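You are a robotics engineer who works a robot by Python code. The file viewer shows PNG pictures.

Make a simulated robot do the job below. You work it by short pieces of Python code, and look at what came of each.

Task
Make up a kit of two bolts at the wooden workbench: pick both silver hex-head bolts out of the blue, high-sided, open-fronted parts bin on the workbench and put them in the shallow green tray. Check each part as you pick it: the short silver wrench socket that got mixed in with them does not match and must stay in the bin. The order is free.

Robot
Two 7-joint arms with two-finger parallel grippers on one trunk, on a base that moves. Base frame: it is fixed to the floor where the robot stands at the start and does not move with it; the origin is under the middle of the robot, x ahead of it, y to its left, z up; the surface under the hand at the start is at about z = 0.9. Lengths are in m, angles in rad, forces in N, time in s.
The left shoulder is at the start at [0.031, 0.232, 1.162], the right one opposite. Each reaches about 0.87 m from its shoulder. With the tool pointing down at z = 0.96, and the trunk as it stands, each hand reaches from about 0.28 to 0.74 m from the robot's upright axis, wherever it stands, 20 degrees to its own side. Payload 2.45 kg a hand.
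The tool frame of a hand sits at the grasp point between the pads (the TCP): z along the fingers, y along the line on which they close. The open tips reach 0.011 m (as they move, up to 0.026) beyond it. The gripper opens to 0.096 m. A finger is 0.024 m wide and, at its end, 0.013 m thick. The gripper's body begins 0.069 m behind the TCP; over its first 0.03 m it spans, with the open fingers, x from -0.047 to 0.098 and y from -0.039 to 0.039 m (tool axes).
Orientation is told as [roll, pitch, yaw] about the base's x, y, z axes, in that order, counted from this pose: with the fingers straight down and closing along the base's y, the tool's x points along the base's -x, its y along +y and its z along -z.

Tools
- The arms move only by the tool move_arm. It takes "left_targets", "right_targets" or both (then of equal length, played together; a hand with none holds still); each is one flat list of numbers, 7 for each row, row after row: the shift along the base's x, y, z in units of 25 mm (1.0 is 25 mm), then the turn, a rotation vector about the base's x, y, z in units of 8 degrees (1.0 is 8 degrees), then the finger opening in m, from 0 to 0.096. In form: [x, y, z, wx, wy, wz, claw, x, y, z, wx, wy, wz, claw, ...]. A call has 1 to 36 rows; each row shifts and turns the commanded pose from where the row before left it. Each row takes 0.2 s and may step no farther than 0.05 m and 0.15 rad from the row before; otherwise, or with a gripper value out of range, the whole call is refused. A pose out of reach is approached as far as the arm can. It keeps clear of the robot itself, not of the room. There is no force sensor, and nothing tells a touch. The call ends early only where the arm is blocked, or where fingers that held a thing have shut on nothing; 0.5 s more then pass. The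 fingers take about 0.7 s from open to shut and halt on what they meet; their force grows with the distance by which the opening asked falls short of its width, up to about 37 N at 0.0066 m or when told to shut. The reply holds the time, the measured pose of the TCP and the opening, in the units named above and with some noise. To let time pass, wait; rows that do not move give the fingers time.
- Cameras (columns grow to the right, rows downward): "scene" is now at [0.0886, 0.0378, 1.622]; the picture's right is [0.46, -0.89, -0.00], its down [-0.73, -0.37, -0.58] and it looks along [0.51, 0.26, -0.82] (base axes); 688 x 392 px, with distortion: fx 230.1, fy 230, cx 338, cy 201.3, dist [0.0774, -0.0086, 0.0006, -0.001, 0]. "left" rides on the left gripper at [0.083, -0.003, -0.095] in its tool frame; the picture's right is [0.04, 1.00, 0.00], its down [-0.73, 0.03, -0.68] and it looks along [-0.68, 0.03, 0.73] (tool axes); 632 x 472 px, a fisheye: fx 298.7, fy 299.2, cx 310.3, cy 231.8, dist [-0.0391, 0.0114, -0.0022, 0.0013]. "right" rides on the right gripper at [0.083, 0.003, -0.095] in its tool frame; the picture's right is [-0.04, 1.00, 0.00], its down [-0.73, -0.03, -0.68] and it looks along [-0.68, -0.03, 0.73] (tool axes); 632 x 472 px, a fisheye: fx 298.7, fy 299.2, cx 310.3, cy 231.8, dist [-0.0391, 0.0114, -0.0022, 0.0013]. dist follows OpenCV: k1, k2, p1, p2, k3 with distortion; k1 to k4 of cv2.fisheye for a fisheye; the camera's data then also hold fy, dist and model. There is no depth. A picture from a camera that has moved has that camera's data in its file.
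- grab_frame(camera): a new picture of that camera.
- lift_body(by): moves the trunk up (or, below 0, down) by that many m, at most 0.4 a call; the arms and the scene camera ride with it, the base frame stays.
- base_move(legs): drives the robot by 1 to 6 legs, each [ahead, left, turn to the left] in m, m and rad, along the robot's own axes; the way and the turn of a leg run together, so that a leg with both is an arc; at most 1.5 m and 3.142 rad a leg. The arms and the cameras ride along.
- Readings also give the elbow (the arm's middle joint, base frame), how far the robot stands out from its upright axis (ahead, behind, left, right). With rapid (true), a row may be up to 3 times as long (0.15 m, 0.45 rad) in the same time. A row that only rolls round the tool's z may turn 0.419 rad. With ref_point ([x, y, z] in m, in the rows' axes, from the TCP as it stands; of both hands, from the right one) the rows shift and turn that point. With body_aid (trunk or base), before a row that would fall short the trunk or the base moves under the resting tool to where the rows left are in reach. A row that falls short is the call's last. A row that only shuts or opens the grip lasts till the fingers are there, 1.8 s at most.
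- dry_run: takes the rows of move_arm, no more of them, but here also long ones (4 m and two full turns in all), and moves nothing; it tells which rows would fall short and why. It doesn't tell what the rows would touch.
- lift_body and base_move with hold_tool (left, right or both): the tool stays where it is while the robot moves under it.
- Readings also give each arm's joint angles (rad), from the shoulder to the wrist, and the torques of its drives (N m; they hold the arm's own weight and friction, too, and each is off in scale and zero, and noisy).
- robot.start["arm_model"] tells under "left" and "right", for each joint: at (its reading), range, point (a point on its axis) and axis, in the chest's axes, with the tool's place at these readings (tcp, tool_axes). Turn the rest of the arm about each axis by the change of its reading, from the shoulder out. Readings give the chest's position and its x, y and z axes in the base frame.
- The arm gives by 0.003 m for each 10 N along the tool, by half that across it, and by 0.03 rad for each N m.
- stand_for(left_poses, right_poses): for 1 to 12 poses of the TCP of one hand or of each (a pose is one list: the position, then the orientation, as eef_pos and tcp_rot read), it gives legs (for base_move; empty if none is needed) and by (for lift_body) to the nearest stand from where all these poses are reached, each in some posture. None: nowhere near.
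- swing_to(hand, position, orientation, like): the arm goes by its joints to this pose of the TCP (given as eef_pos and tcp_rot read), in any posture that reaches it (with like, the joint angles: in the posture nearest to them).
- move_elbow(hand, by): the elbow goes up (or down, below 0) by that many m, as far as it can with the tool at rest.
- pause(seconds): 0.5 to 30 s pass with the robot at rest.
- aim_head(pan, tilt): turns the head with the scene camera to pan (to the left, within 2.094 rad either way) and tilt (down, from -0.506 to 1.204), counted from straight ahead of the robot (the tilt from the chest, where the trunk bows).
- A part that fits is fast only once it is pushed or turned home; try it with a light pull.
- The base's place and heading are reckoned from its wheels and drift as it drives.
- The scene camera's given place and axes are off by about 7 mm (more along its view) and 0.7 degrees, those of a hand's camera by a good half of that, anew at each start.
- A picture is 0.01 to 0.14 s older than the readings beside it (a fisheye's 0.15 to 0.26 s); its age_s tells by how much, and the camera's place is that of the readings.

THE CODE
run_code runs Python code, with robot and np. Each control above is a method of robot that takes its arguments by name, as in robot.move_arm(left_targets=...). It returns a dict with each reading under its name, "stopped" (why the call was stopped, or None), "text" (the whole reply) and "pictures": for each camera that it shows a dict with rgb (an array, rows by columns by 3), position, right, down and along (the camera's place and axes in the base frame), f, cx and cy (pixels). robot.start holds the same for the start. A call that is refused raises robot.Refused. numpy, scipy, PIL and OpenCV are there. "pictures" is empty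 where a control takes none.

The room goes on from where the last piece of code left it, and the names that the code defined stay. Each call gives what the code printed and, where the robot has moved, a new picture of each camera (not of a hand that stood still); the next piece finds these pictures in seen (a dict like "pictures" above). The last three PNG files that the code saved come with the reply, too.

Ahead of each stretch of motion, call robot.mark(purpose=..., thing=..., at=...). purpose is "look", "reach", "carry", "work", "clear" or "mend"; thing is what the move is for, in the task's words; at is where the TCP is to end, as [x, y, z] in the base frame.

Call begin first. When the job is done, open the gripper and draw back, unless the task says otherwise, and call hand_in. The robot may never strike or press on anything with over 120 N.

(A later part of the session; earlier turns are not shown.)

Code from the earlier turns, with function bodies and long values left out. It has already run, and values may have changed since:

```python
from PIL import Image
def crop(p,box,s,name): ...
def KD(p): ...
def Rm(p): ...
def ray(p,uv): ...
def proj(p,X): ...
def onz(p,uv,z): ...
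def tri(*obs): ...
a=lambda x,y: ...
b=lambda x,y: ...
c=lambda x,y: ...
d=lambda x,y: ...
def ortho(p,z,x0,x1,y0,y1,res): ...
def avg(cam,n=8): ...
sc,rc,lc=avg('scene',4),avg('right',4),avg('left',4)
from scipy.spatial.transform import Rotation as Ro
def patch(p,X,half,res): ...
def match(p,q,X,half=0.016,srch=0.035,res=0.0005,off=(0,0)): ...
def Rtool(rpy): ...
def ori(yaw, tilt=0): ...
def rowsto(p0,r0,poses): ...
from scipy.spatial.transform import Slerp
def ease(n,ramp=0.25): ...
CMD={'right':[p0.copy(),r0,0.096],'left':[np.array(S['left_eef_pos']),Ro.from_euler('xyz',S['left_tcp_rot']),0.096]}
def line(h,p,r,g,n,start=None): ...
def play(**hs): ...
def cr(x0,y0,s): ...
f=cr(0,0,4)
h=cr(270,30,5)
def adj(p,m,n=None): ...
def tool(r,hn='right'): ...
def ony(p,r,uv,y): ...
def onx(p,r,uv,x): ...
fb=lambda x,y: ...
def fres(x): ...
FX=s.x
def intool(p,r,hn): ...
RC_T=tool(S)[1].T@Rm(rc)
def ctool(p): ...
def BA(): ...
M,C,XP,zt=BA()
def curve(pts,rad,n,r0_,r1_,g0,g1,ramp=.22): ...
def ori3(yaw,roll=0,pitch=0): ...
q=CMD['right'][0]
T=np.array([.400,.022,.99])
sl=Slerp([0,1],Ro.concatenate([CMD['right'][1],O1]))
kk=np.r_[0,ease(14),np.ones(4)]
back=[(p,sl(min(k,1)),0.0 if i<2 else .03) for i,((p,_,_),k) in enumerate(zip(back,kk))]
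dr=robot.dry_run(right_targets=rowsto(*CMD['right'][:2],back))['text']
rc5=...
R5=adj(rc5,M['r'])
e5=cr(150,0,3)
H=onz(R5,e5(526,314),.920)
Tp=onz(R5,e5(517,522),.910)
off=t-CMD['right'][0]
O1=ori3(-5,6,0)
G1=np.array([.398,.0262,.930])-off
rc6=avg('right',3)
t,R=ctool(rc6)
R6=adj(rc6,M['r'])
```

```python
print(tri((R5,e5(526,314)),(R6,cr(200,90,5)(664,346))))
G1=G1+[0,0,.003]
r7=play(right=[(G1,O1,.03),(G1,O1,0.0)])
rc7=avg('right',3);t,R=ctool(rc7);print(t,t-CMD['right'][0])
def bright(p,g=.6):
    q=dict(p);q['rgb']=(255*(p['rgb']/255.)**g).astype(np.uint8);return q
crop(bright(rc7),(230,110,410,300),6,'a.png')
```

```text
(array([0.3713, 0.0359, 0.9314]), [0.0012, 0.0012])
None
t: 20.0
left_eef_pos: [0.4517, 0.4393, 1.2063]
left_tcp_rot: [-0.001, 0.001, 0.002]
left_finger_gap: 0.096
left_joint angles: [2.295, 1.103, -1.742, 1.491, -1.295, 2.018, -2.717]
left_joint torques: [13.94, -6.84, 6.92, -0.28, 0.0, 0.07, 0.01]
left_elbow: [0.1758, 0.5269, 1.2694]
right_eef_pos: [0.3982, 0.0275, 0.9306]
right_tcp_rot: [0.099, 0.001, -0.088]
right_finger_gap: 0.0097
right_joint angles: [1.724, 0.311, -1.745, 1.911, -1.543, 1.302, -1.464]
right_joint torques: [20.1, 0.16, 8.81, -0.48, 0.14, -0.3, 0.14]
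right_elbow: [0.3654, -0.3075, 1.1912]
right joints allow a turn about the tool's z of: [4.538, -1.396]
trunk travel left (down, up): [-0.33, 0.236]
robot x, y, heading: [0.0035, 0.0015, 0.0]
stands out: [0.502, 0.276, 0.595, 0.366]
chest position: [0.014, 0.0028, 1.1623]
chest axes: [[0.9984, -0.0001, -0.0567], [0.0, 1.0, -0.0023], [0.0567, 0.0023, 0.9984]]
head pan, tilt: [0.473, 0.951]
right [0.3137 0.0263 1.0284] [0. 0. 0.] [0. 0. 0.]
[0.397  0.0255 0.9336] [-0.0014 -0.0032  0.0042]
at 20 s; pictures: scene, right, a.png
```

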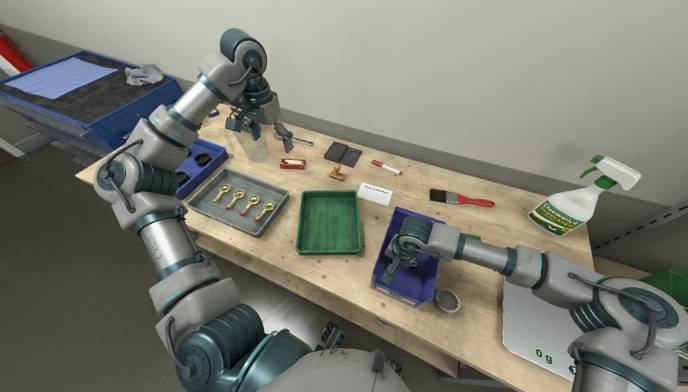

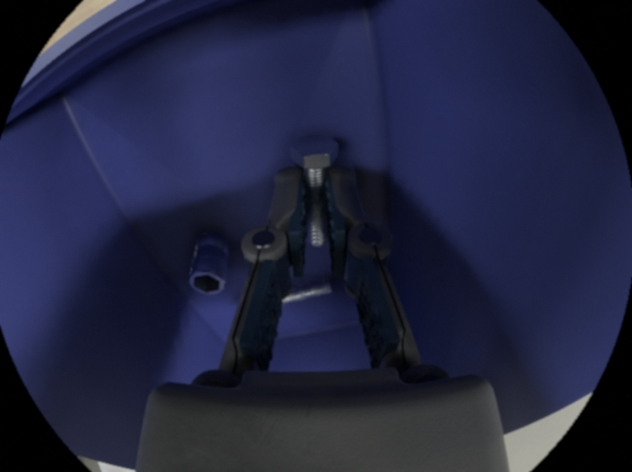

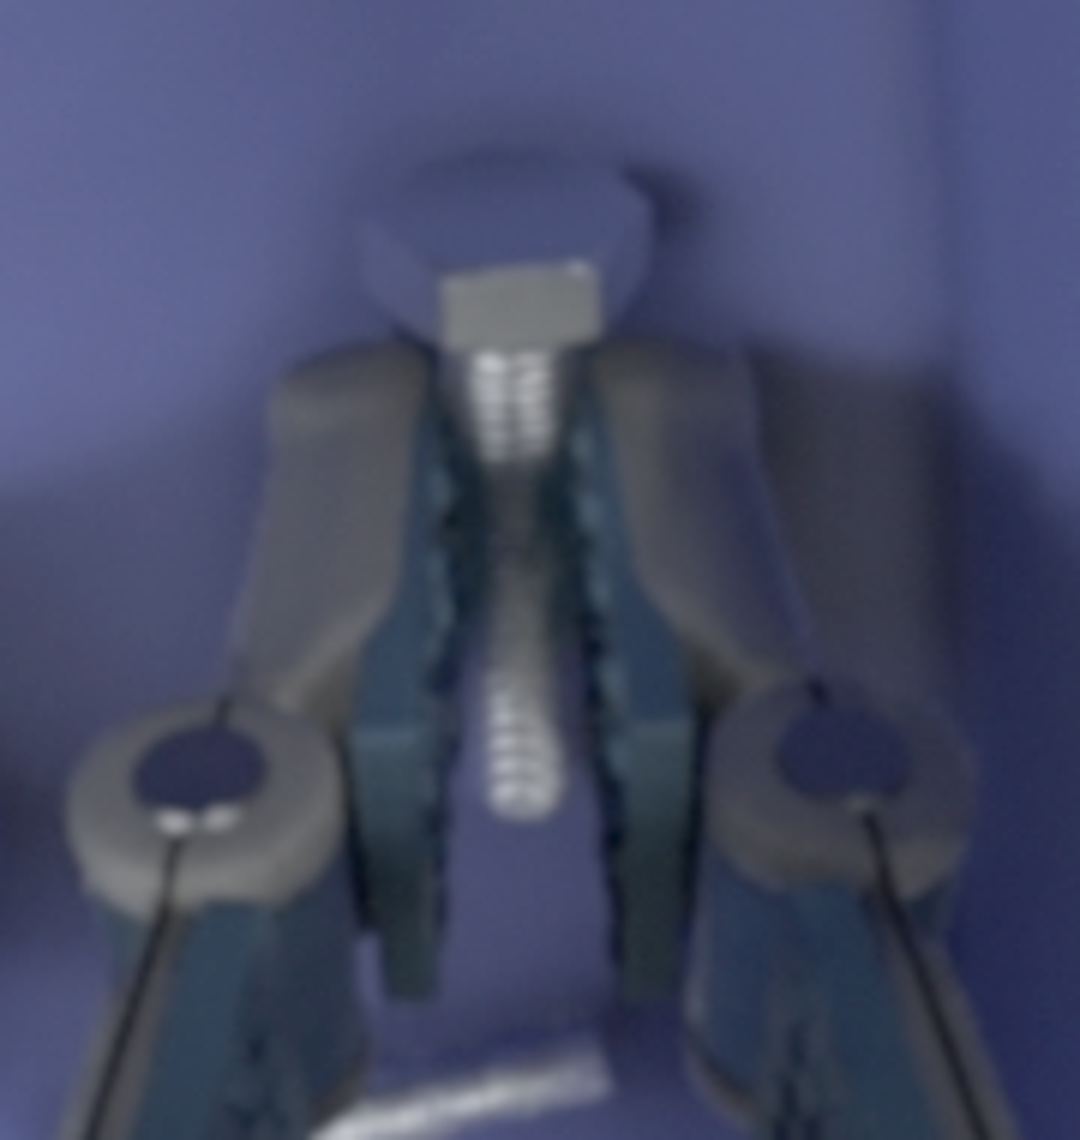

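```python
robot.mark(purpose='carry',thing='first silver hex-head bolt, to the green tray',at=[.42,.262,.935])
r8=play(right=line('right',G1+[0,-.003,.05],O1,0.0,6))
rc8=avg('right',1);rc8b=avg('right',3)
ims=[]
for p in (rc7,rc8,rc8b):
    crop(bright(p),(275,120,360,290),6,'a.png');ims.append(np.array(Image.open('a.png')))
Image.fromarray(np.hstack(ims)).save('a.png')
```

```text
None
t: 21.6
left_eef_pos: [0.4516, 0.4392, 1.2064]
left_tcp_rot: [-0.001, 0.001, 0.002]
left_finger_gap: 0.096
left_joint angles: [2.295, 1.103, -1.742, 1.491, -1.295, 2.018, -2.716]
left_joint torques: [13.26, -7.25, 6.83, -1.01, -0.05, 0.03, -0.07]
left_elbow: [0.1769, 0.5247, 1.2744]
right_eef_pos: [0.3976, 0.0231, 0.982]
right_tcp_rot: [0.101, -0.001, -0.088]
right_finger_gap: 0.0097
right_joint angles: [1.794, 0.332, -1.67, 1.916, -1.449, 1.372, -1.484]
right_joint torques: [19.25, -0.19, 8.3, -1.78, 0.16, -0.02, 0.09]
right_elbow: [0.3612, -0.3141, 1.2172]
right joints allow a turn about the tool's z of: [5.236, -1.396]
trunk travel left (down, up): [-0.33, 0.236]
robot x, y, heading: [0.0035, 0.0015, 0.0]
stands out: [0.502, 0.276, 0.595, 0.371]
chest position: [0.0157, 0.0028, 1.1619]
chest axes: [[0.9984, -0.0001, -0.0567], [0.0, 1.0, -0.0025], [0.0567, 0.0025, 0.9984]]
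head pan, tilt: [0.473, 0.951]
right [0.3147 0.0242 1.0787] [0. 0. 0.] [0. 0. 0.]
right [0.3147 0.0242 1.0787] [0. 0. 0.] [0. 0. 0.]
at 22 s; pictures: scene, right, a.png
```

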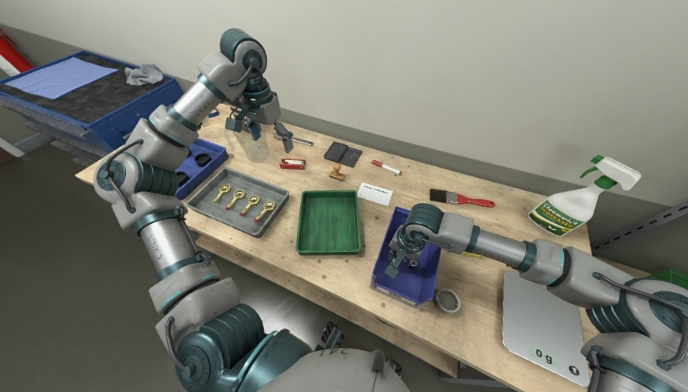

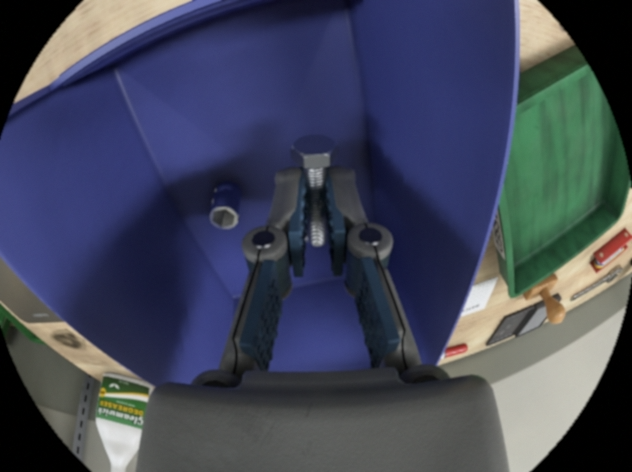

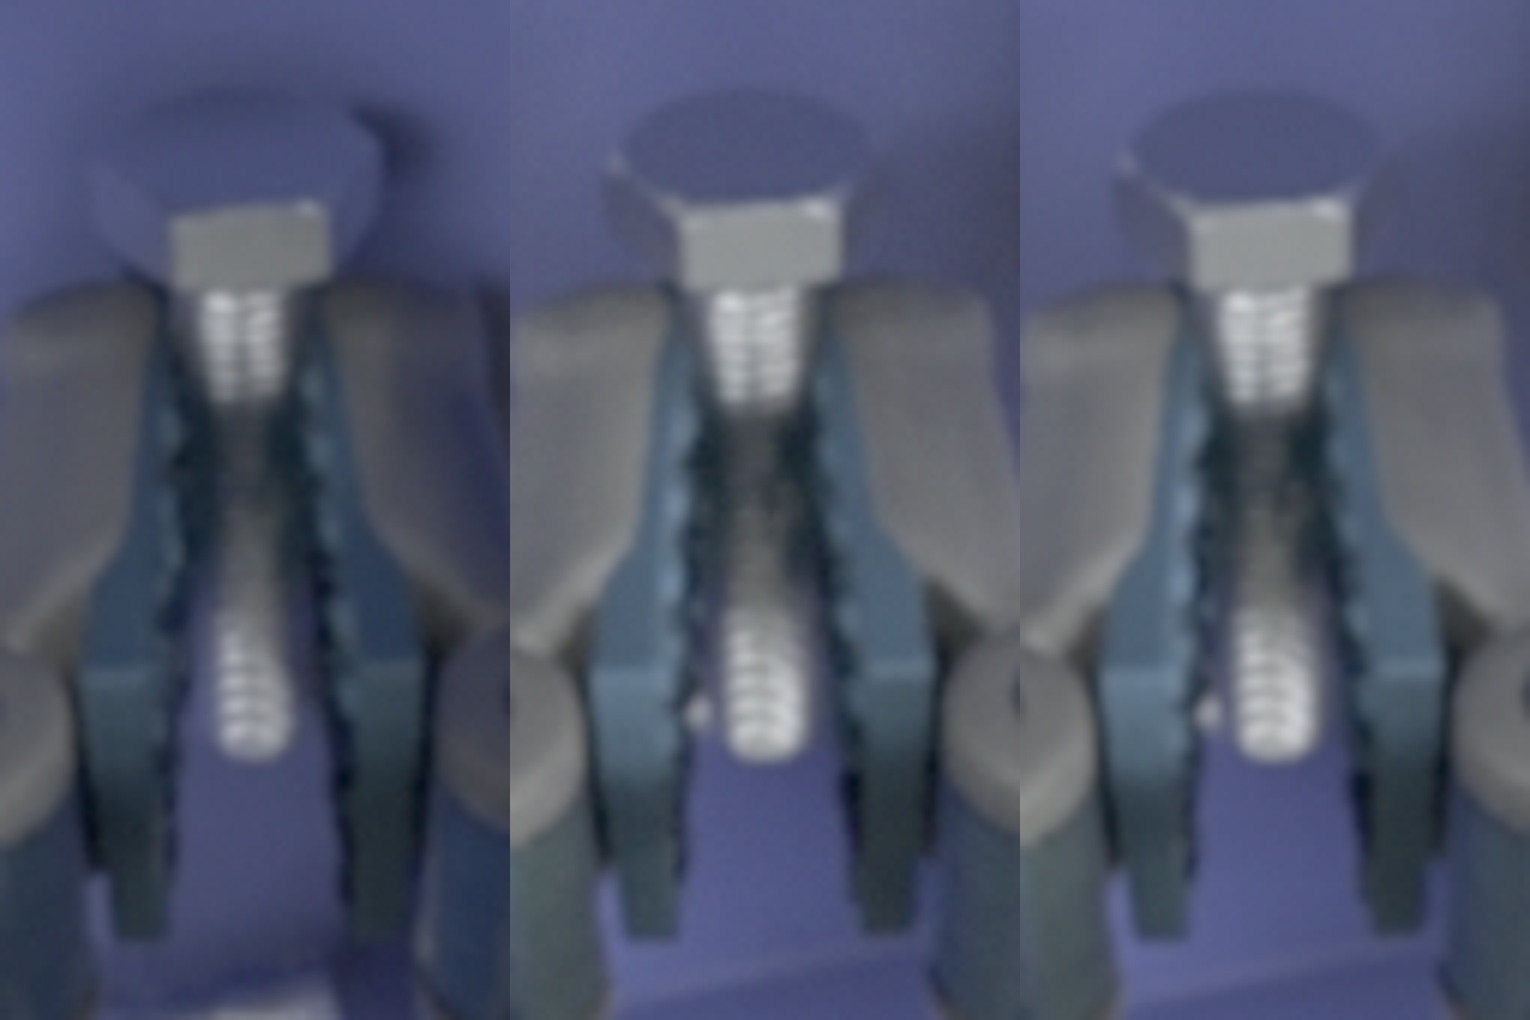

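```python
q=CMD['right'][0];D1=np.array([.388,.268,G1[2]+.001])
carry=curve([q,[q[0],q[1]-.004,1.115],[D1[0],D1[1],1.115],D1],[(.06,.05),(.13,.12)],22,O1,O1,0,0)
dr=robot.dry_run(right_targets=rowsto(*CMD['right'][:2],carry))['text'];print(dr)
if dr.startswith('every'):
    robot.mark(purpose='carry',thing='first silver hex-head bolt, to the green tray',at=[.387,.266,.933])
    r9=play(right=carry)
    rc9=avg('right',3);t,R=ctool(rc9);print(t,t-CMD['right'][0])
    crop(bright(rc9,.8),(230,110,410,300),5,'a.png')
```

```text
every row is in reach
None
t: 26.3
left_eef_pos: [0.4516, 0.4392, 1.2064]
left_tcp_rot: [-0.001, 0.001, 0.002]
left_finger_gap: 0.096
left_joint angles: [2.295, 1.1, -1.742, 1.492, -1.293, 2.019, -2.71]
left_joint torques: [13.92, -6.84, 6.72, -0.6, -0.07, -0.01, -0.07]
left_elbow: [0.1786, 0.5224, 1.2737]
right_eef_pos: [0.3862, 0.2675, 0.9309]
right_tcp_rot: [0.101, 0.001, -0.088]
right_finger_gap: 0.0097
right_joint angles: [1.723, -0.401, -1.756, 1.141, -1.4, 1.3, -1.532]
right_joint torques: [19.16, 2.06, 7.58, -1.8, 0.1, -0.15, 0.17]
right_elbow: [0.3348, -0.0686, 1.1887]
right joints allow a turn about the tool's z of: [4.538, -1.396]
trunk travel left (down, up): [-0.33, 0.236]
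robot x, y, heading: [0.0035, 0.0015, 0.0]
stands out: [0.502, 0.276, 0.597, 0.301]
chest position: [0.0165, 0.004, 1.1633]
chest axes: [[0.9984, -0.0002, -0.0567], [0.0, 1.0, -0.0043], [0.0567, 0.0043, 0.9984]]
head pan, tilt: [0.473, 0.951]
right [0.3029 0.2658 1.0282] [0. 0. 0.] [0. 0. 0.]
[0.3861 0.2649 0.9333] [-0.0019 -0.0031  0.0029]
at 26 s; pictures: scene, right, a.png
```

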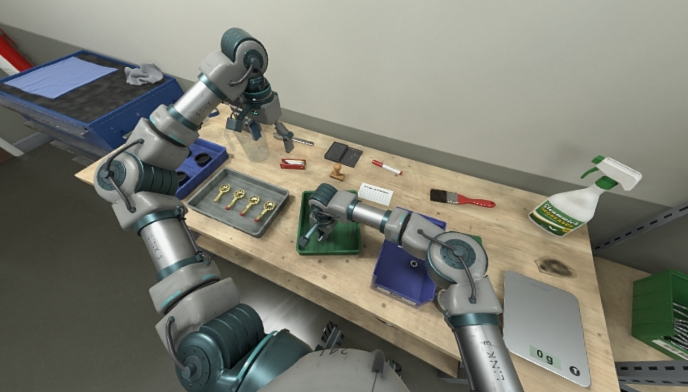

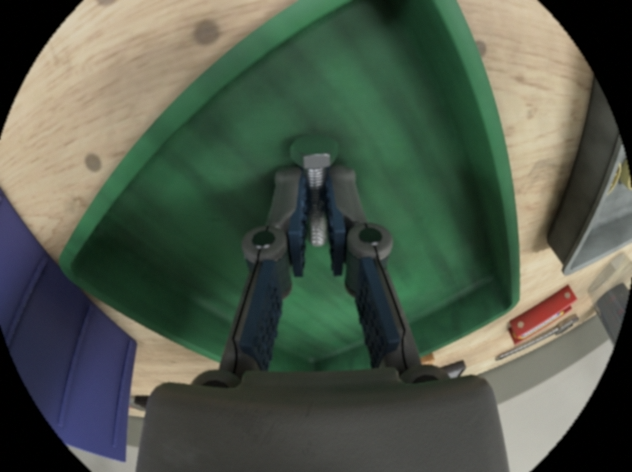

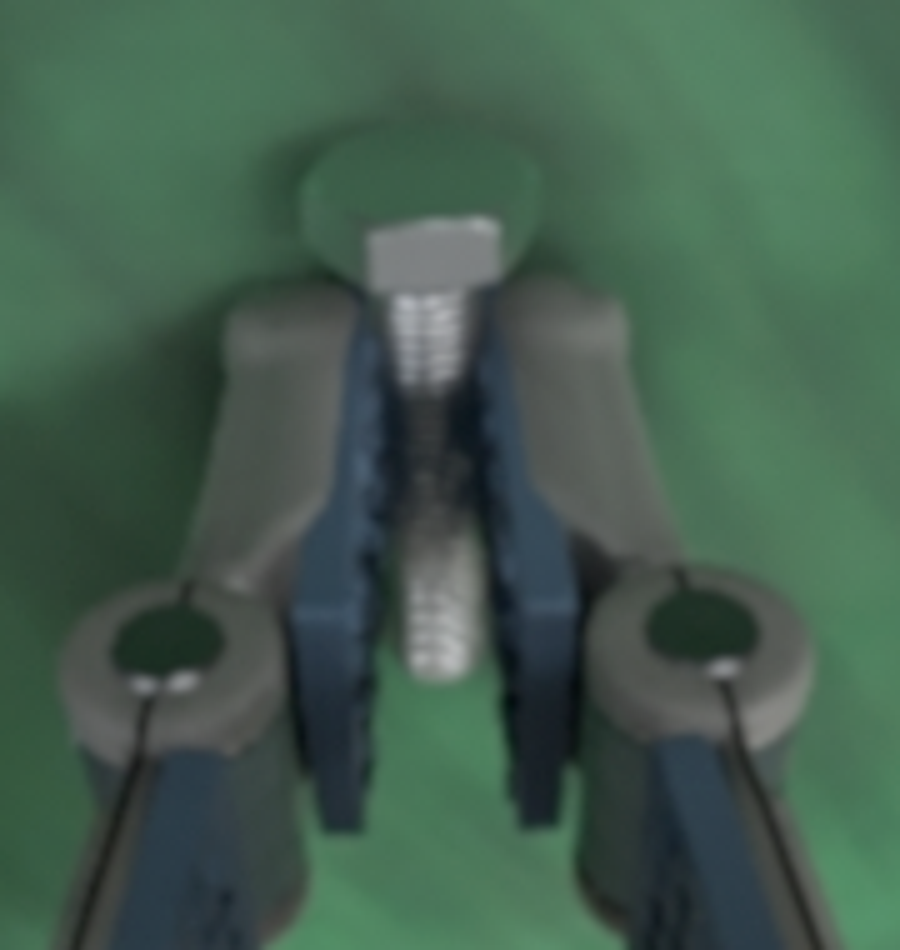

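```python
print('ledge',tri((C['l'],f(200,708)),(C['r0'],h(232,1075))),tri((C['l'],f(420,668)),(C['r0'],h(693,1050))))
O2=ori3(5,0,-5)
q=CMD['right'][0];T=np.array([.467,.003,.99])
back=curve([q,[q[0],q[1],1.095],[T[0],T[1],1.095],T],[(.115,.12),(.045,.045)],20,O1,O2,0,0)
sl=Slerp([0,1],Ro.concatenate([O1,O2]));kk=np.r_[0,0,ease(12),np.ones(6)]
back=[(p,sl(min(k,1)),float(.028+.046*min(k,1))) for (p,_,_),k in zip(back,kk)]
rel=[(q,O1,.028)]
dr=robot.dry_run(right_targets=rowsto(*CMD['right'][:2],rel+back))['text'];print(dr)
if dr.startswith('every'):
    robot.mark(purpose='clear',thing='first silver hex-head bolt, in the green tray',at=[.387,.266,.933])
    robot.move_arm(right_targets=[0,0,0,0,0,0,.028]);CMD['right'][2]=.028
    robot.mark(purpose='reach',thing='second silver hex-head bolt in the blue bin',at=[.467,.001,.93])
    r10=play(right=back)
    rc10=avg('right',3);t,R=ctool(rc10);print(t,t-CMD['right'][0])
    crop(bright(rc10,.8),(190,40,460,260),5,'a.png')
    Image.fromarray(ortho(bright(adj(rc10,M['r']),.8),0.913,0.42,0.54,-0.08,0.08,0.0002)).save('b.png')
```

```text
ledge (array([ 0.5325, -0.0631,  1.0129]), [0.0016, 0.0016]) (array([0.5224, 0.0706, 1.0193]), [0.0013, 0.0013])
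every row is in reach
None
t: 31.7
left_eef_pos: [0.4515, 0.4393, 1.2064]
left_tcp_rot: [-0.001, 0.001, 0.002]
left_finger_gap: 0.096
left_joint angles: [2.295, 1.105, -1.742, 1.491, -1.295, 2.019, -2.716]
left_joint torques: [13.43, -7.52, 6.92, -0.89, -0.02, 0.01, -0.07]
left_elbow: [0.1741, 0.5243, 1.2687]
right_eef_pos: [0.4657, 0.0012, 0.9921]
right_tcp_rot: [-0.004, -0.085, 0.086]
right_finger_gap: 0.0726
right_joint angles: [1.798, 0.314, -1.667, 1.735, -1.503, 1.48, -1.813]
right_joint torques: [20.56, 1.06, 8.38, -1.34, -0.06, -0.2, 0.02]
right_elbow: [0.3623, -0.3099, 1.2187]
right joints allow a turn about the tool's z of: [4.887, -1.047]
trunk travel left (down, up): [-0.33, 0.236]
robot x, y, heading: [0.0035, 0.0015, 0.0]
stands out: [0.507, 0.276, 0.595, 0.366]
chest position: [0.016, 0.0031, 1.162]
chest axes: [[0.9984, -0.0001, -0.0568], [0.0, 1.0, -0.0024], [0.0568, 0.0024, 0.9984]]
head pan, tilt: [0.473, 0.951]
right [ 0.3747 -0.0046  1.0812] [0. 0. 0.] [0. 0. 0.]
[ 0.4655 -0.0003  0.9937] [-0.0015 -0.0033  0.0037]
at 32 s; pictures: scene, right, a.png, b.png
```

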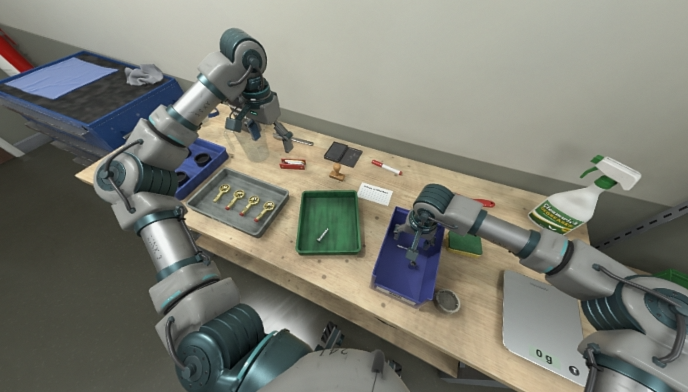

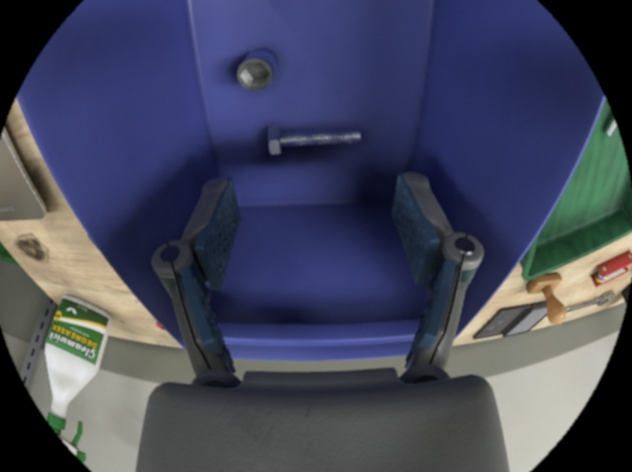

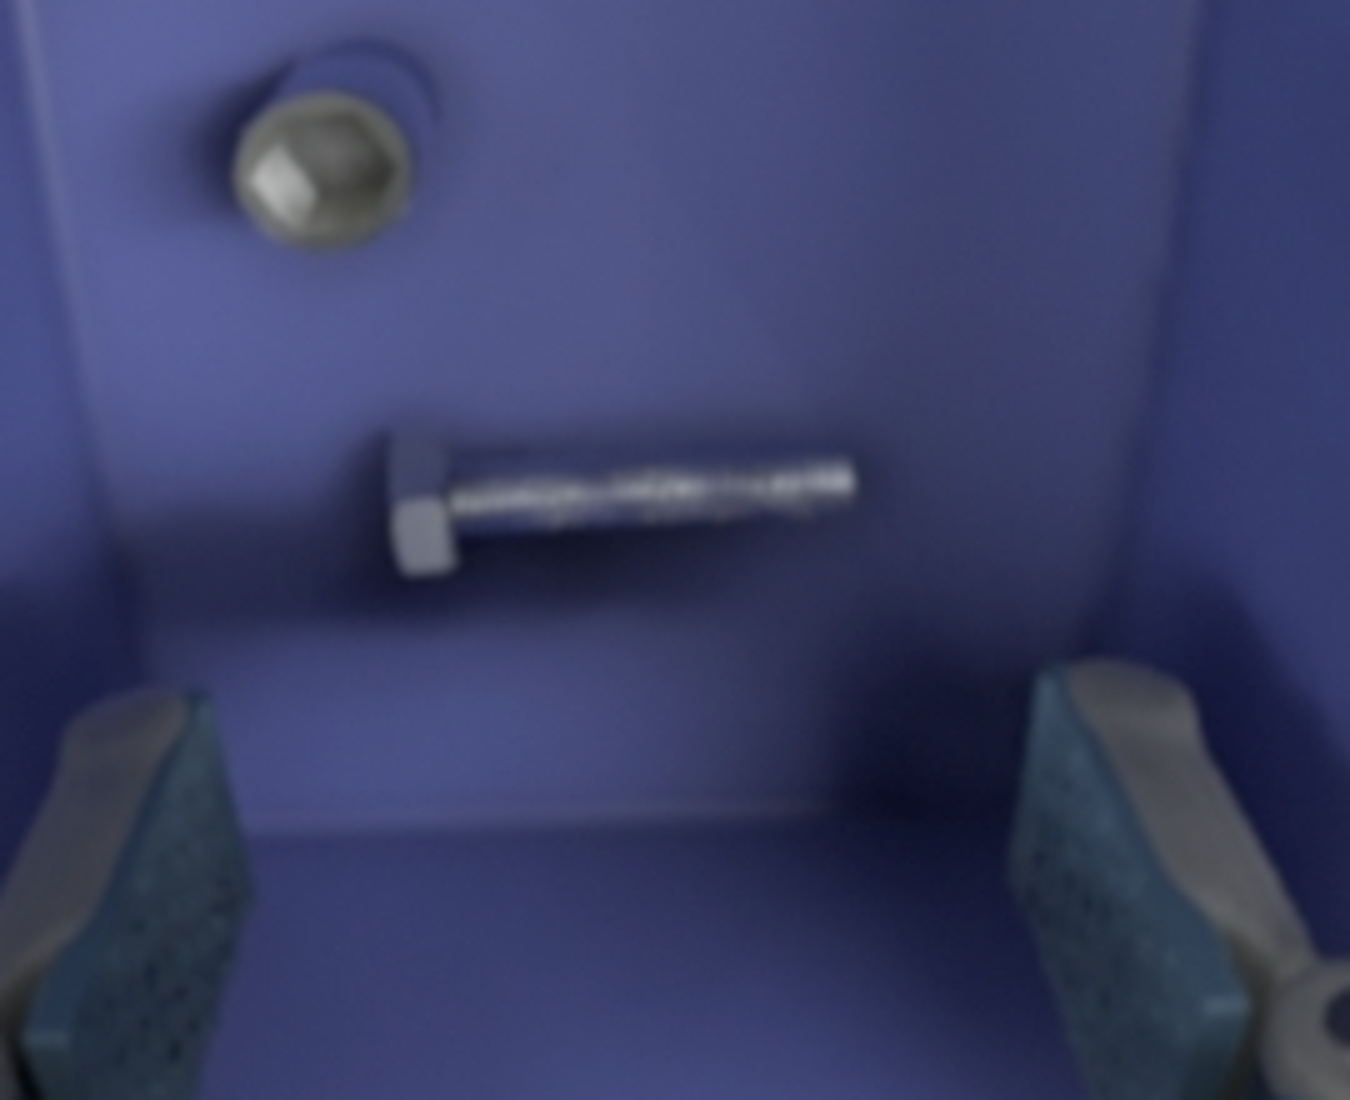

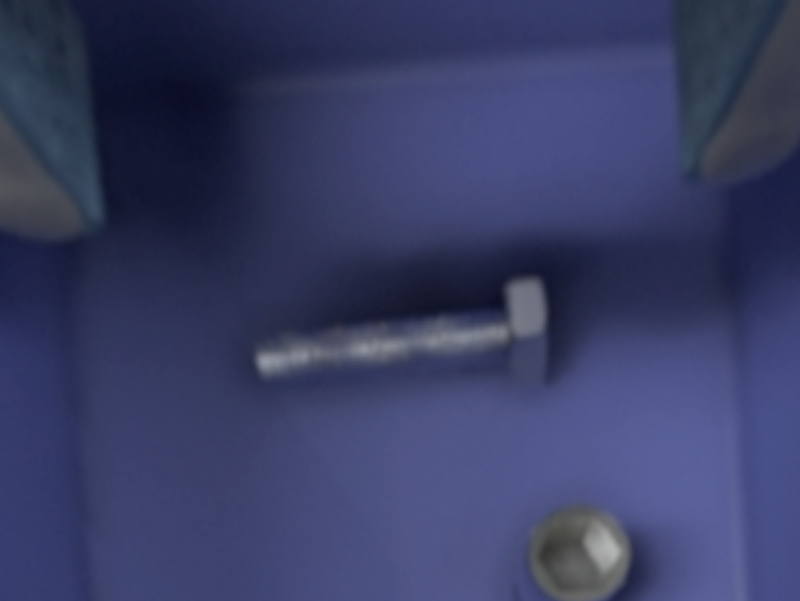

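```python
R10=adj(rc10,M['r']);e10=cr(190,40,5)
print(onz(R10,e10(424,536),.922),onz(R10,e10(855,475),.910),onz(R10,e10(323,170),.932))
Rn=RC_T@Ro.from_rotvec(FX[3:6]).as_matrix(); qq=dict(rc);qq['position']=FX[:3];qq['right'],qq['down'],qq['along']=Rn.T
for uv,x in [((212,692),1),((255,890),-1),((1038,672),1),((1008,870),-1)]:
    o,dd=ray(qq,e10(*uv));print(o+dd*(x*FX[6]-o[0])/dd[0])
off=t-CMD['right'][0]
G2=np.array([.4683,-.0003,.9298])-off
ps=line('right',G2,O2,.074,7)+[(G2,O2,.074),(G2,O2,.045)]
r11=play(right=ps)
rc11=avg('right',3);t,R=ctool(rc11);print(t,t-CMD['right'][0])
crop(bright(rc11,.7),(190,100,460,300),5,'a.png')
```

```text
[ 0.4731 -0.024   0.922 ] [0.4684 0.0293 0.91  ] [ 0.4231 -0.0323  0.932 ]
[ 0.0116 -0.0366  0.0206]
[-0.0116 -0.037   0.021 ]
[0.0116 0.0362 0.0195]
[-0.0116  0.0366  0.0206]
None
t: 34.1
left_eef_pos: [0.4516, 0.4393, 1.2063]
left_tcp_rot: [-0.001, 0.001, 0.002]
left_finger_gap: 0.096
left_joint angles: [2.295, 1.105, -1.742, 1.491, -1.295, 2.019, -2.716]
left_joint torques: [13.45, -7.68, 6.75, -0.72, -0.02, -0.01, -0.04]
left_elbow: [0.1741, 0.5243, 1.2687]
right_eef_pos: [0.4696, 0.0027, 0.9286]
right_tcp_rot: [0.001, -0.093, 0.087]
right_finger_gap: 0.0575
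right_joint angles: [1.712, 0.304, -1.751, 1.73, -1.606, 1.382, -1.799]
right_joint torques: [20.74, -0.14, 8.07, -0.77, 0.17, -0.12, 0.13]
right_elbow: [0.3663, -0.3047, 1.1886]
right joints allow a turn about the tool's z of: [4.887, -1.047]
trunk travel left (down, up): [-0.33, 0.236]
robot x, y, heading: [0.0035, 0.0015, 0.0]
stands out: [0.51, 0.276, 0.595, 0.366]
chest position: [0.016, 0.0031, 1.162]
chest axes: [[0.9984, -0.0001, -0.0569], [0.0, 1.0, -0.0024], [0.0569, 0.0024, 0.9984]]
head pan, tilt: [0.473, 0.951]
right [ 0.3791 -0.0045  1.0174] [0. 0. 0.] [0. 0. 0.]
[0.4705 0.0003 0.9305] [ 0.0007 -0.0027  0.0044]
at 34 s; pictures: scene, right, a.png
```

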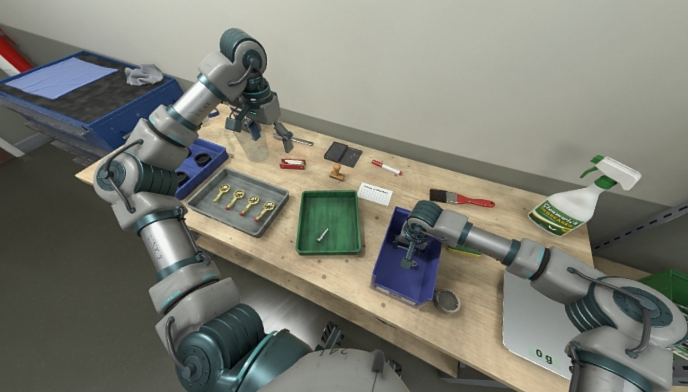

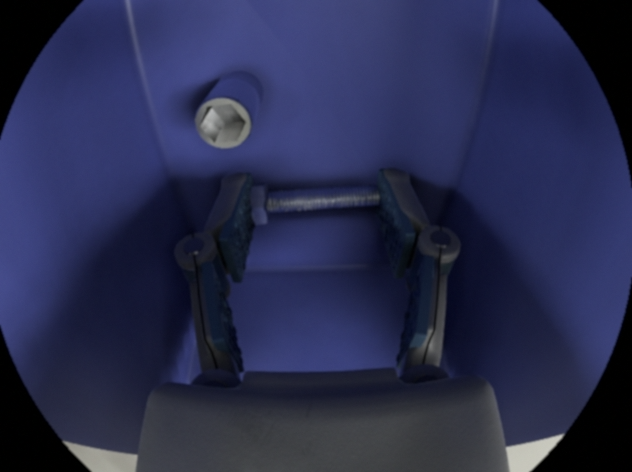

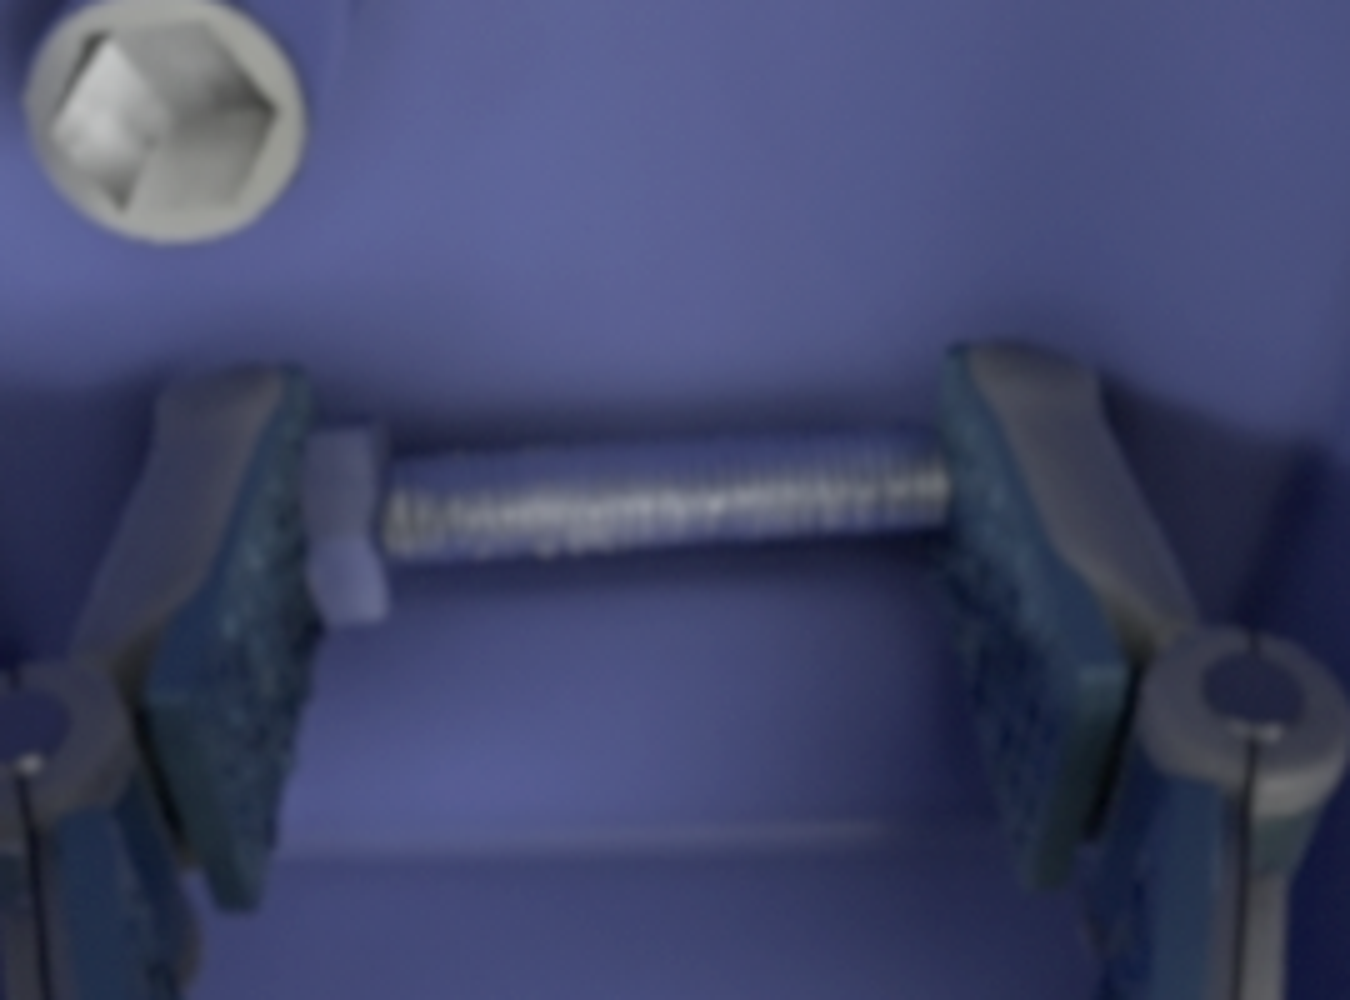

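```python
robot.mark(purpose='carry',thing='second silver hex-head bolt, to the green tray',at=[.457,.252,.931])
r12=play(right=line('right',G2+[0,0,.05],O2,0.045,6))
rc12=avg('right',2)
ims=[]
for p in (rc11,rc12):
    crop(bright(p,.7),(215,155,425,255),6,'a.png');ims.append(np.array(Image.open('a.png')))
Image.fromarray(np.vstack(ims)).save('a.png')
q=CMD['right'][0];D2=np.array([.458,.255,G2[2]+.001])
carry=curve([q,[q[0],q[1],1.105],[D2[0],D2[1],1.105],D2],[(.05,.05),(.11,.11)],22,O2,O2,.045,.045)
print(np.array([p for p,_,_ in carry]))
print(robot.dry_run(right_targets=rowsto(*CMD['right'][:2],carry+[(D2+[0,-.02,.12],O2,.074)]))['text'])
```

```text
None
t: 35.7
left_eef_pos: [0.4517, 0.4392, 1.2063]
left_tcp_rot: [-0.001, 0.001, 0.002]
left_finger_gap: 0.096
left_joint angles: [2.295, 1.103, -1.742, 1.491, -1.295, 2.019, -2.716]
left_joint torques: [13.56, -7.28, 6.72, -0.88, -0.05, 0.0, -0.07]
left_elbow: [0.1741, 0.5243, 1.2687]
right_eef_pos: [0.4695, 0.0017, 0.9784]
right_tcp_rot: [-0.001, -0.091, 0.087]
right_finger_gap: 0.0575
right_joint angles: [1.78, 0.312, -1.689, 1.731, -1.525, 1.454, -1.813]
right_joint torques: [21.0, -0.02, 9.0, -1.09, 0.01, -0.02, 0.09]
right_elbow: [0.3645, -0.3064, 1.2128]
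right joints allow a turn about the tool's z of: [4.887, -1.047]
trunk travel left (down, up): [-0.33, 0.236]
robot x, y, heading: [0.0035, 0.0015, 0.0]
stands out: [0.51, 0.276, 0.595, 0.366]
chest position: [0.0161, 0.0032, 1.162]
chest axes: [[0.9984, -0.0001, -0.057], [0.0, 1.0, -0.0025], [0.057, 0.0025, 0.9984]]
head pan, tilt: [0.473, 0.951]
right [ 0.3781 -0.0043  1.0663] [0. 0. 0.] [0. 0. 0.]
[[0.4698 0.003  0.9804]
 [0.4698 0.003  0.993 ]
 [0.4698 0.003  1.0126]
 [0.4698 0.003  1.037 ]
 [0.4698 0.0035 1.0638]
 [0.4693 0.0124 1.0889]
 [0.4683 0.0347 1.1029]
 [0.467  0.0614 1.105 ]
 [0.4658 0.0884 1.105 ]
 [0.4645 0.1153 1.105 ]
 [0.4633 0.1422 1.105 ]
 [0.462  0.169  1.1035]
 [0.4608 0.1952 1.0974]
 [0.4597 0.2189 1.0849]
 [0.4588 0.2373 1.0654]
 [0.4583 0.2488 1.0412]
 [0.458  0.254  1.0148]
 [0.458  0.255  0.988 ]
 [0.458  0.255  0.9636]
 [0.458  0.255  0.944 ]
 [0.458  0.255  0.9314]
 [0.458  0.255  0.9271]]
right hand would fall short: row 15, 16, 17, 18, 19, 20, 21, 22, 23 (row 15: joint 2 at its end (1 is at the shoulder); short by 0.01 m and 0.0 rad; the last pose is in reach with the trunk moved by 0.05 m; with body_aid the robot looks for a place from which the rows are in reach)
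at 36 s; pictures: scene, right, a.png
```

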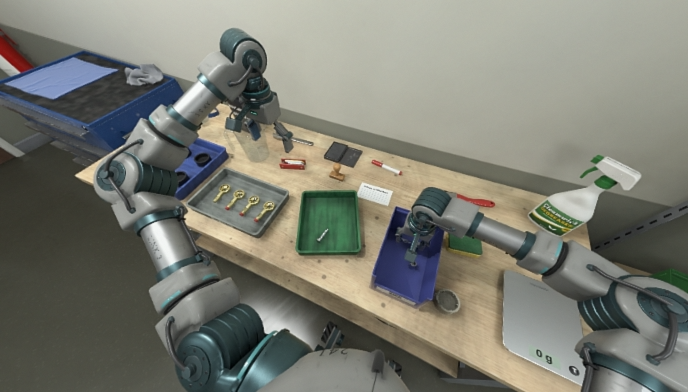

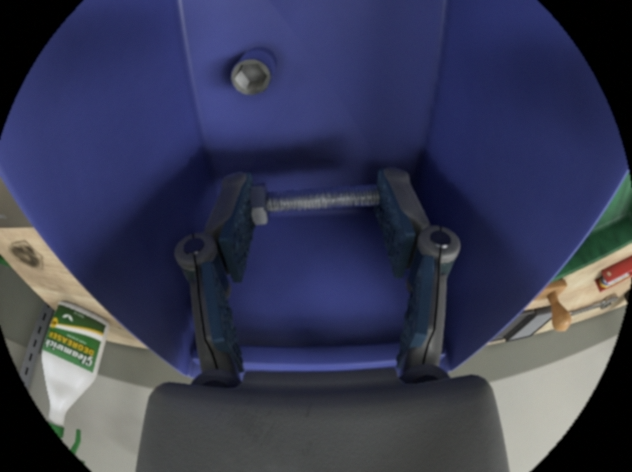

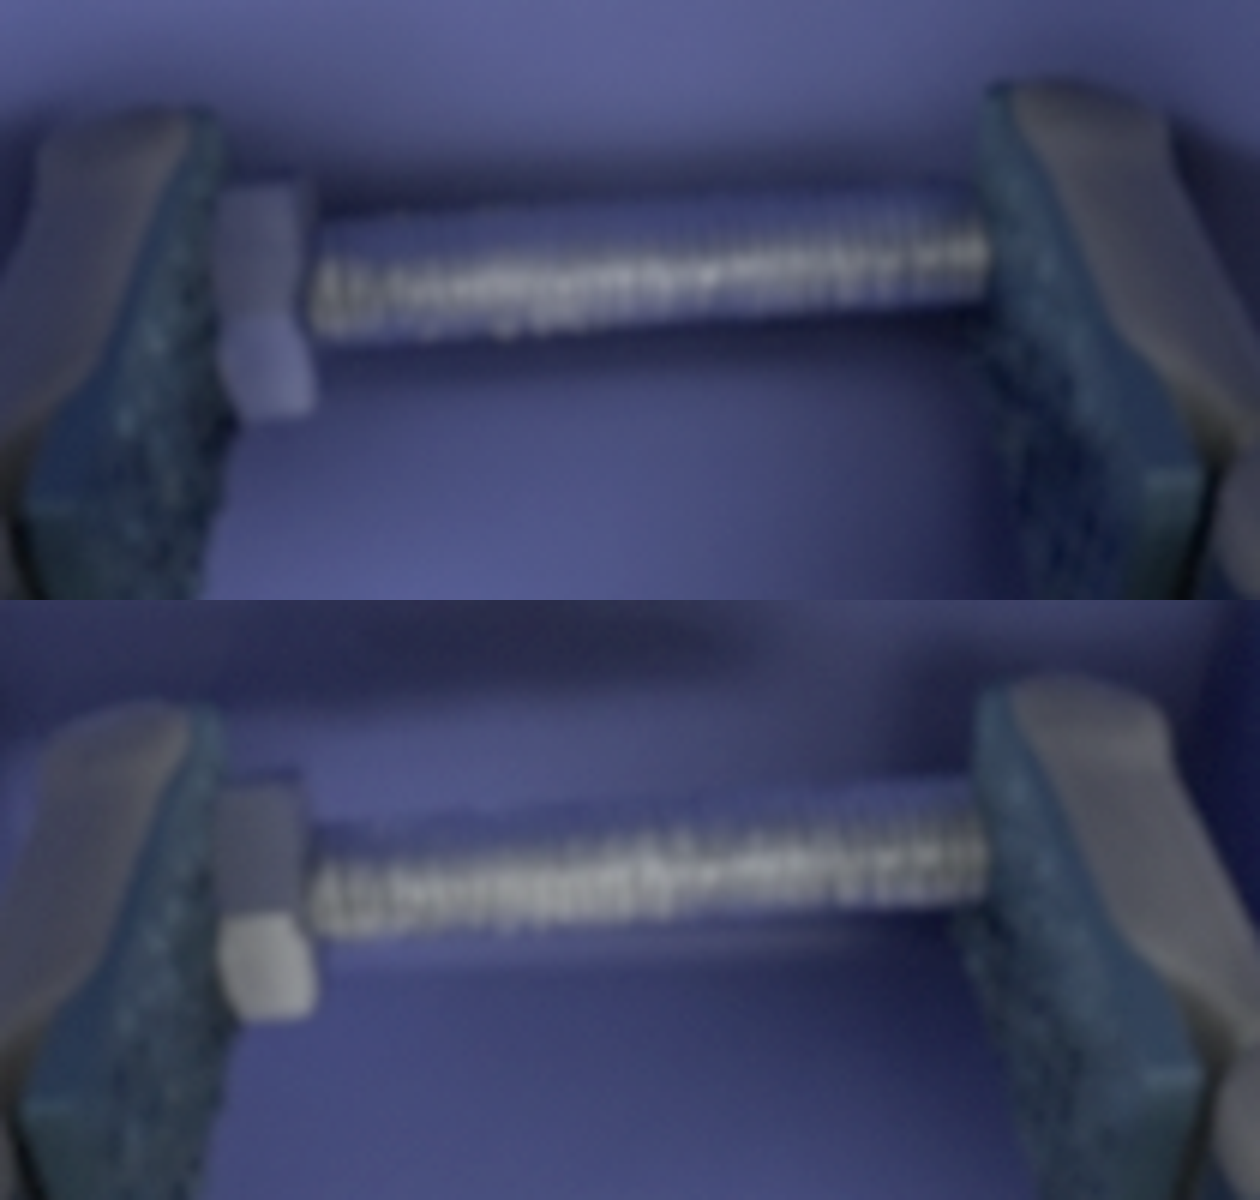

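```python
s12=adj(avg('scene',3),M['s'])
Image.fromarray(ortho(s12,0.911,0.27,0.62,0.1,0.44,0.0005)).save('a.png')
for (x,y,yaw,ro,pi) in [(.45,.245,5,2,-8),(.445,.238,-10,2,-5),(.435,.228,-25,2,0),(.43,.22,-40,1,3)]:
    D2=np.array([x,y,G2[2]+.001]);O3=ori3(yaw,ro,pi)
    carry=curve([q,[q[0],q[1],1.10],[x,y,1.10],D2],[(.05,.05),(.09,.10)],21,O2,O3,.045,.045)
    print(x,y,yaw,robot.dry_run(right_targets=rowsto(*CMD['right'][:2],carry+[(D2+[-.01,-.01,.14],O3,.074)]))['text'])
```

```text
scene [0.0892 0.0393 1.6221] [0. 0. 0.] [0. 0. 0.]
0.45 0.245 5 every row is in reach
0.445 0.238 -10 every row is in reach
0.435 0.228 -25 every row is in reach
0.43 0.22 -40 every row is in reach
at 36 s; pictures: scene, a.png
```

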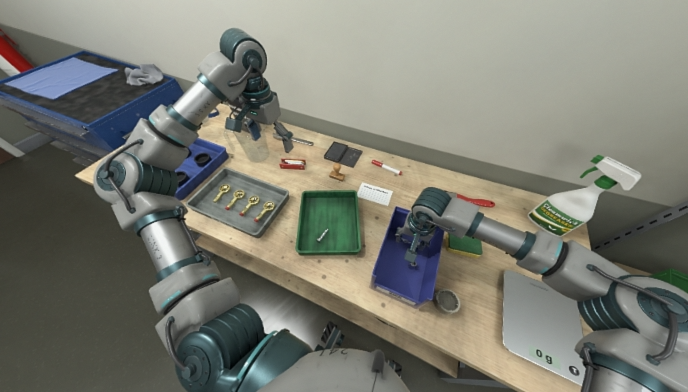

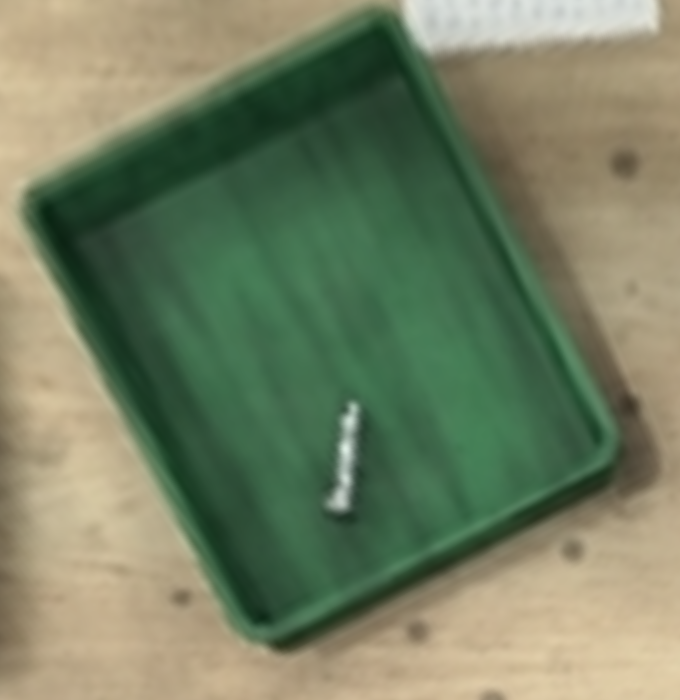

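```python
D2=np.array([.445,.238,G2[2]+.0015]);O3=ori3(-10,2,-5)
carry=curve([q,[q[0],q[1],1.10],[D2[0],D2[1],1.10],D2],[(.05,.04),(.09,.10)],21,O2,O3,.045,.045)
robot.mark(purpose='carry',thing='second silver hex-head bolt, to the green tray',at=[.444,.236,.930])
r13=play(right=carry)
rc13=avg('right',2);t,R=ctool(rc13);print(t,t-CMD['right'][0])
crop(bright(rc13,.8),(190,100,460,300),4,'a.png')
```

```text
None
t: 40.3
left_eef_pos: [0.4515, 0.4395, 1.2064]
left_tcp_rot: [-0.001, 0.001, 0.002]
left_finger_gap: 0.096
left_joint angles: [2.297, 1.1, -1.742, 1.492, -1.293, 2.019, -2.71]
left_joint torques: [13.38, -7.03, 6.81, -0.81, -0.03, -0.01, -0.1]
left_elbow: [0.1771, 0.5251, 1.2747]
right_eef_pos: [0.445, 0.2365, 0.929]
right_tcp_rot: [0.032, -0.083, -0.172]
right_finger_gap: 0.0575
right_joint angles: [1.702, -0.382, -1.759, 1.033, -1.484, 1.386, -1.56]
right_joint torques: [20.34, 1.17, 6.72, -1.51, -0.01, -0.11, 0.05]
right_elbow: [0.3364, -0.0766, 1.1808]
right joints allow a turn about the tool's z of: [4.538, -1.396]
trunk travel left (down, up): [-0.33, 0.236]
robot x, y, heading: [0.0035, 0.0015, 0.0]
stands out: [0.502, 0.276, 0.597, 0.3]
chest position: [0.0156, 0.0045, 1.1616]
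chest axes: [[0.9984, -0.0002, -0.0568], [0.0, 1.0, -0.0043], [0.0568, 0.0043, 0.9984]]
head pan, tilt: [0.473, 0.951]
right [0.3556 0.2511 1.0183] [0. 0. 0.] [0. 0. 0.]
[0.4449 0.2354 0.9306] [-0.0001 -0.0026  0.003 ]
at 40 s; pictures: scene, right, a.png
```

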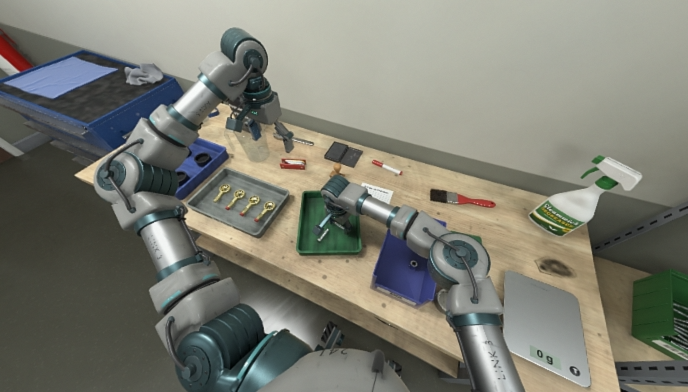

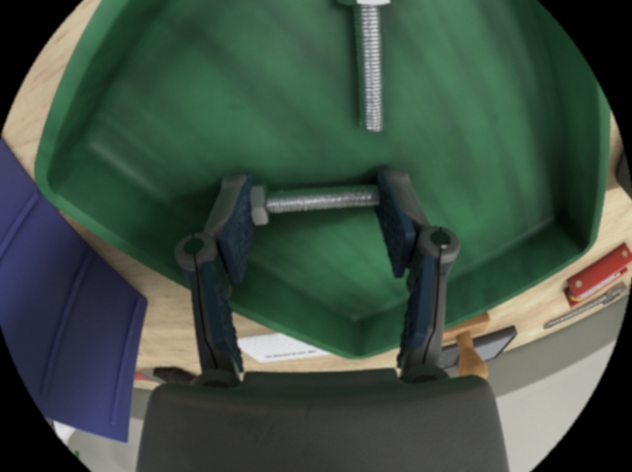

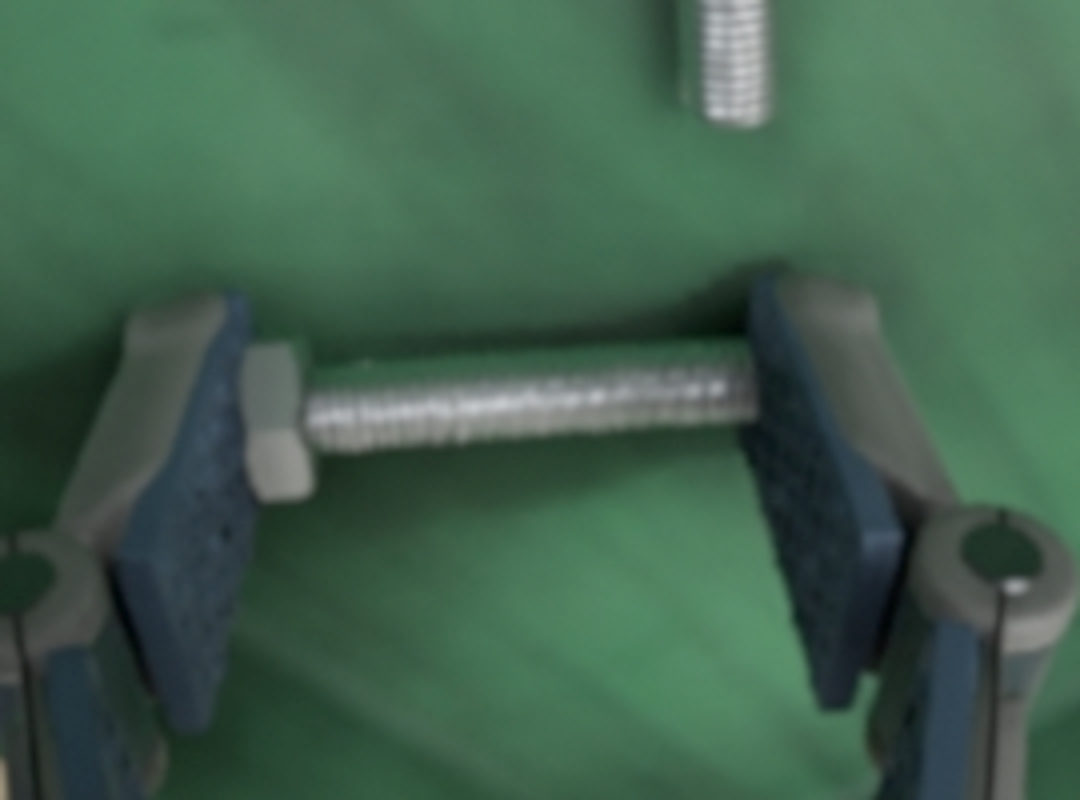

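```python
E=np.array([.41,.19,1.13])
up=curve([D2,D2+[0,0,.09],E],[(.04,.05)],11,O3,O3,.072,.072)
up=[(p,o,.072 if p[2]<.985 else .096) for p,o,_ in up]
dr=robot.dry_run(right_targets=rowsto(*CMD['right'][:2],up))['text'];print(dr)
if dr.startswith('every'):
    robot.mark(purpose='clear',thing='second silver hex-head bolt, in the green tray',at=[.41,.188,1.133])
    r14=play(right=[(D2,O3,.072)]+up)
    sc14,rc14=avg('scene',3),avg('right',2)
    ims=[ortho(p,0.905,0.24,0.8,-0.3,0.5,0.001) for p in (C['s'],adj(sc14,M['s']))]
    Image.fromarray(np.hstack(ims)).save('a.png')
    crop(rc14,(180,0,500,220),4,'b.png')
```

```text
every row is in reach
None
t: 43.4
left_eef_pos: [0.4515, 0.4393, 1.2063]
left_tcp_rot: [-0.001, 0.001, 0.002]
left_finger_gap: 0.096
left_joint angles: [2.295, 1.101, -1.742, 1.492, -1.293, 2.019, -2.712]
left_joint torques: [13.46, -6.87, 6.76, -1.08, -0.03, 0.01, -0.1]
left_elbow: [0.1771, 0.5251, 1.2747]
right_eef_pos: [0.4089, 0.1885, 1.133]
right_tcp_rot: [0.035, -0.088, -0.173]
right_finger_gap: 0.0959
right_joint angles: [2.042, -0.209, -1.51, 1.243, -1.267, 1.641, -1.492]
right_joint torques: [17.78, 4.33, 7.22, -3.42, 0.07, 0.0, 0.07]
right_elbow: [0.3304, -0.1322, 1.2979]
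right joints allow a turn about the tool's z of: [4.887, -1.396]
trunk travel left (down, up): [-0.33, 0.236]
robot x, y, heading: [0.0035, 0.0015, 0.0]
stands out: [0.502, 0.276, 0.596, 0.294]
chest position: [0.0158, 0.0043, 1.1621]
chest axes: [[0.9984, -0.0002, -0.0565], [0.0, 1.0, -0.0038], [0.0565, 0.0038, 0.9984]]
head pan, tilt: [0.473, 0.951]
scene [0.0885 0.0415 1.6222] [0. 0. 0.] [0. 0. 0.]
right [0.3218 0.2022 1.2216] [0. 0. 0.] [0. 0. 0.]
at 43 s; pictures: scene, right, a.png, b.png
```

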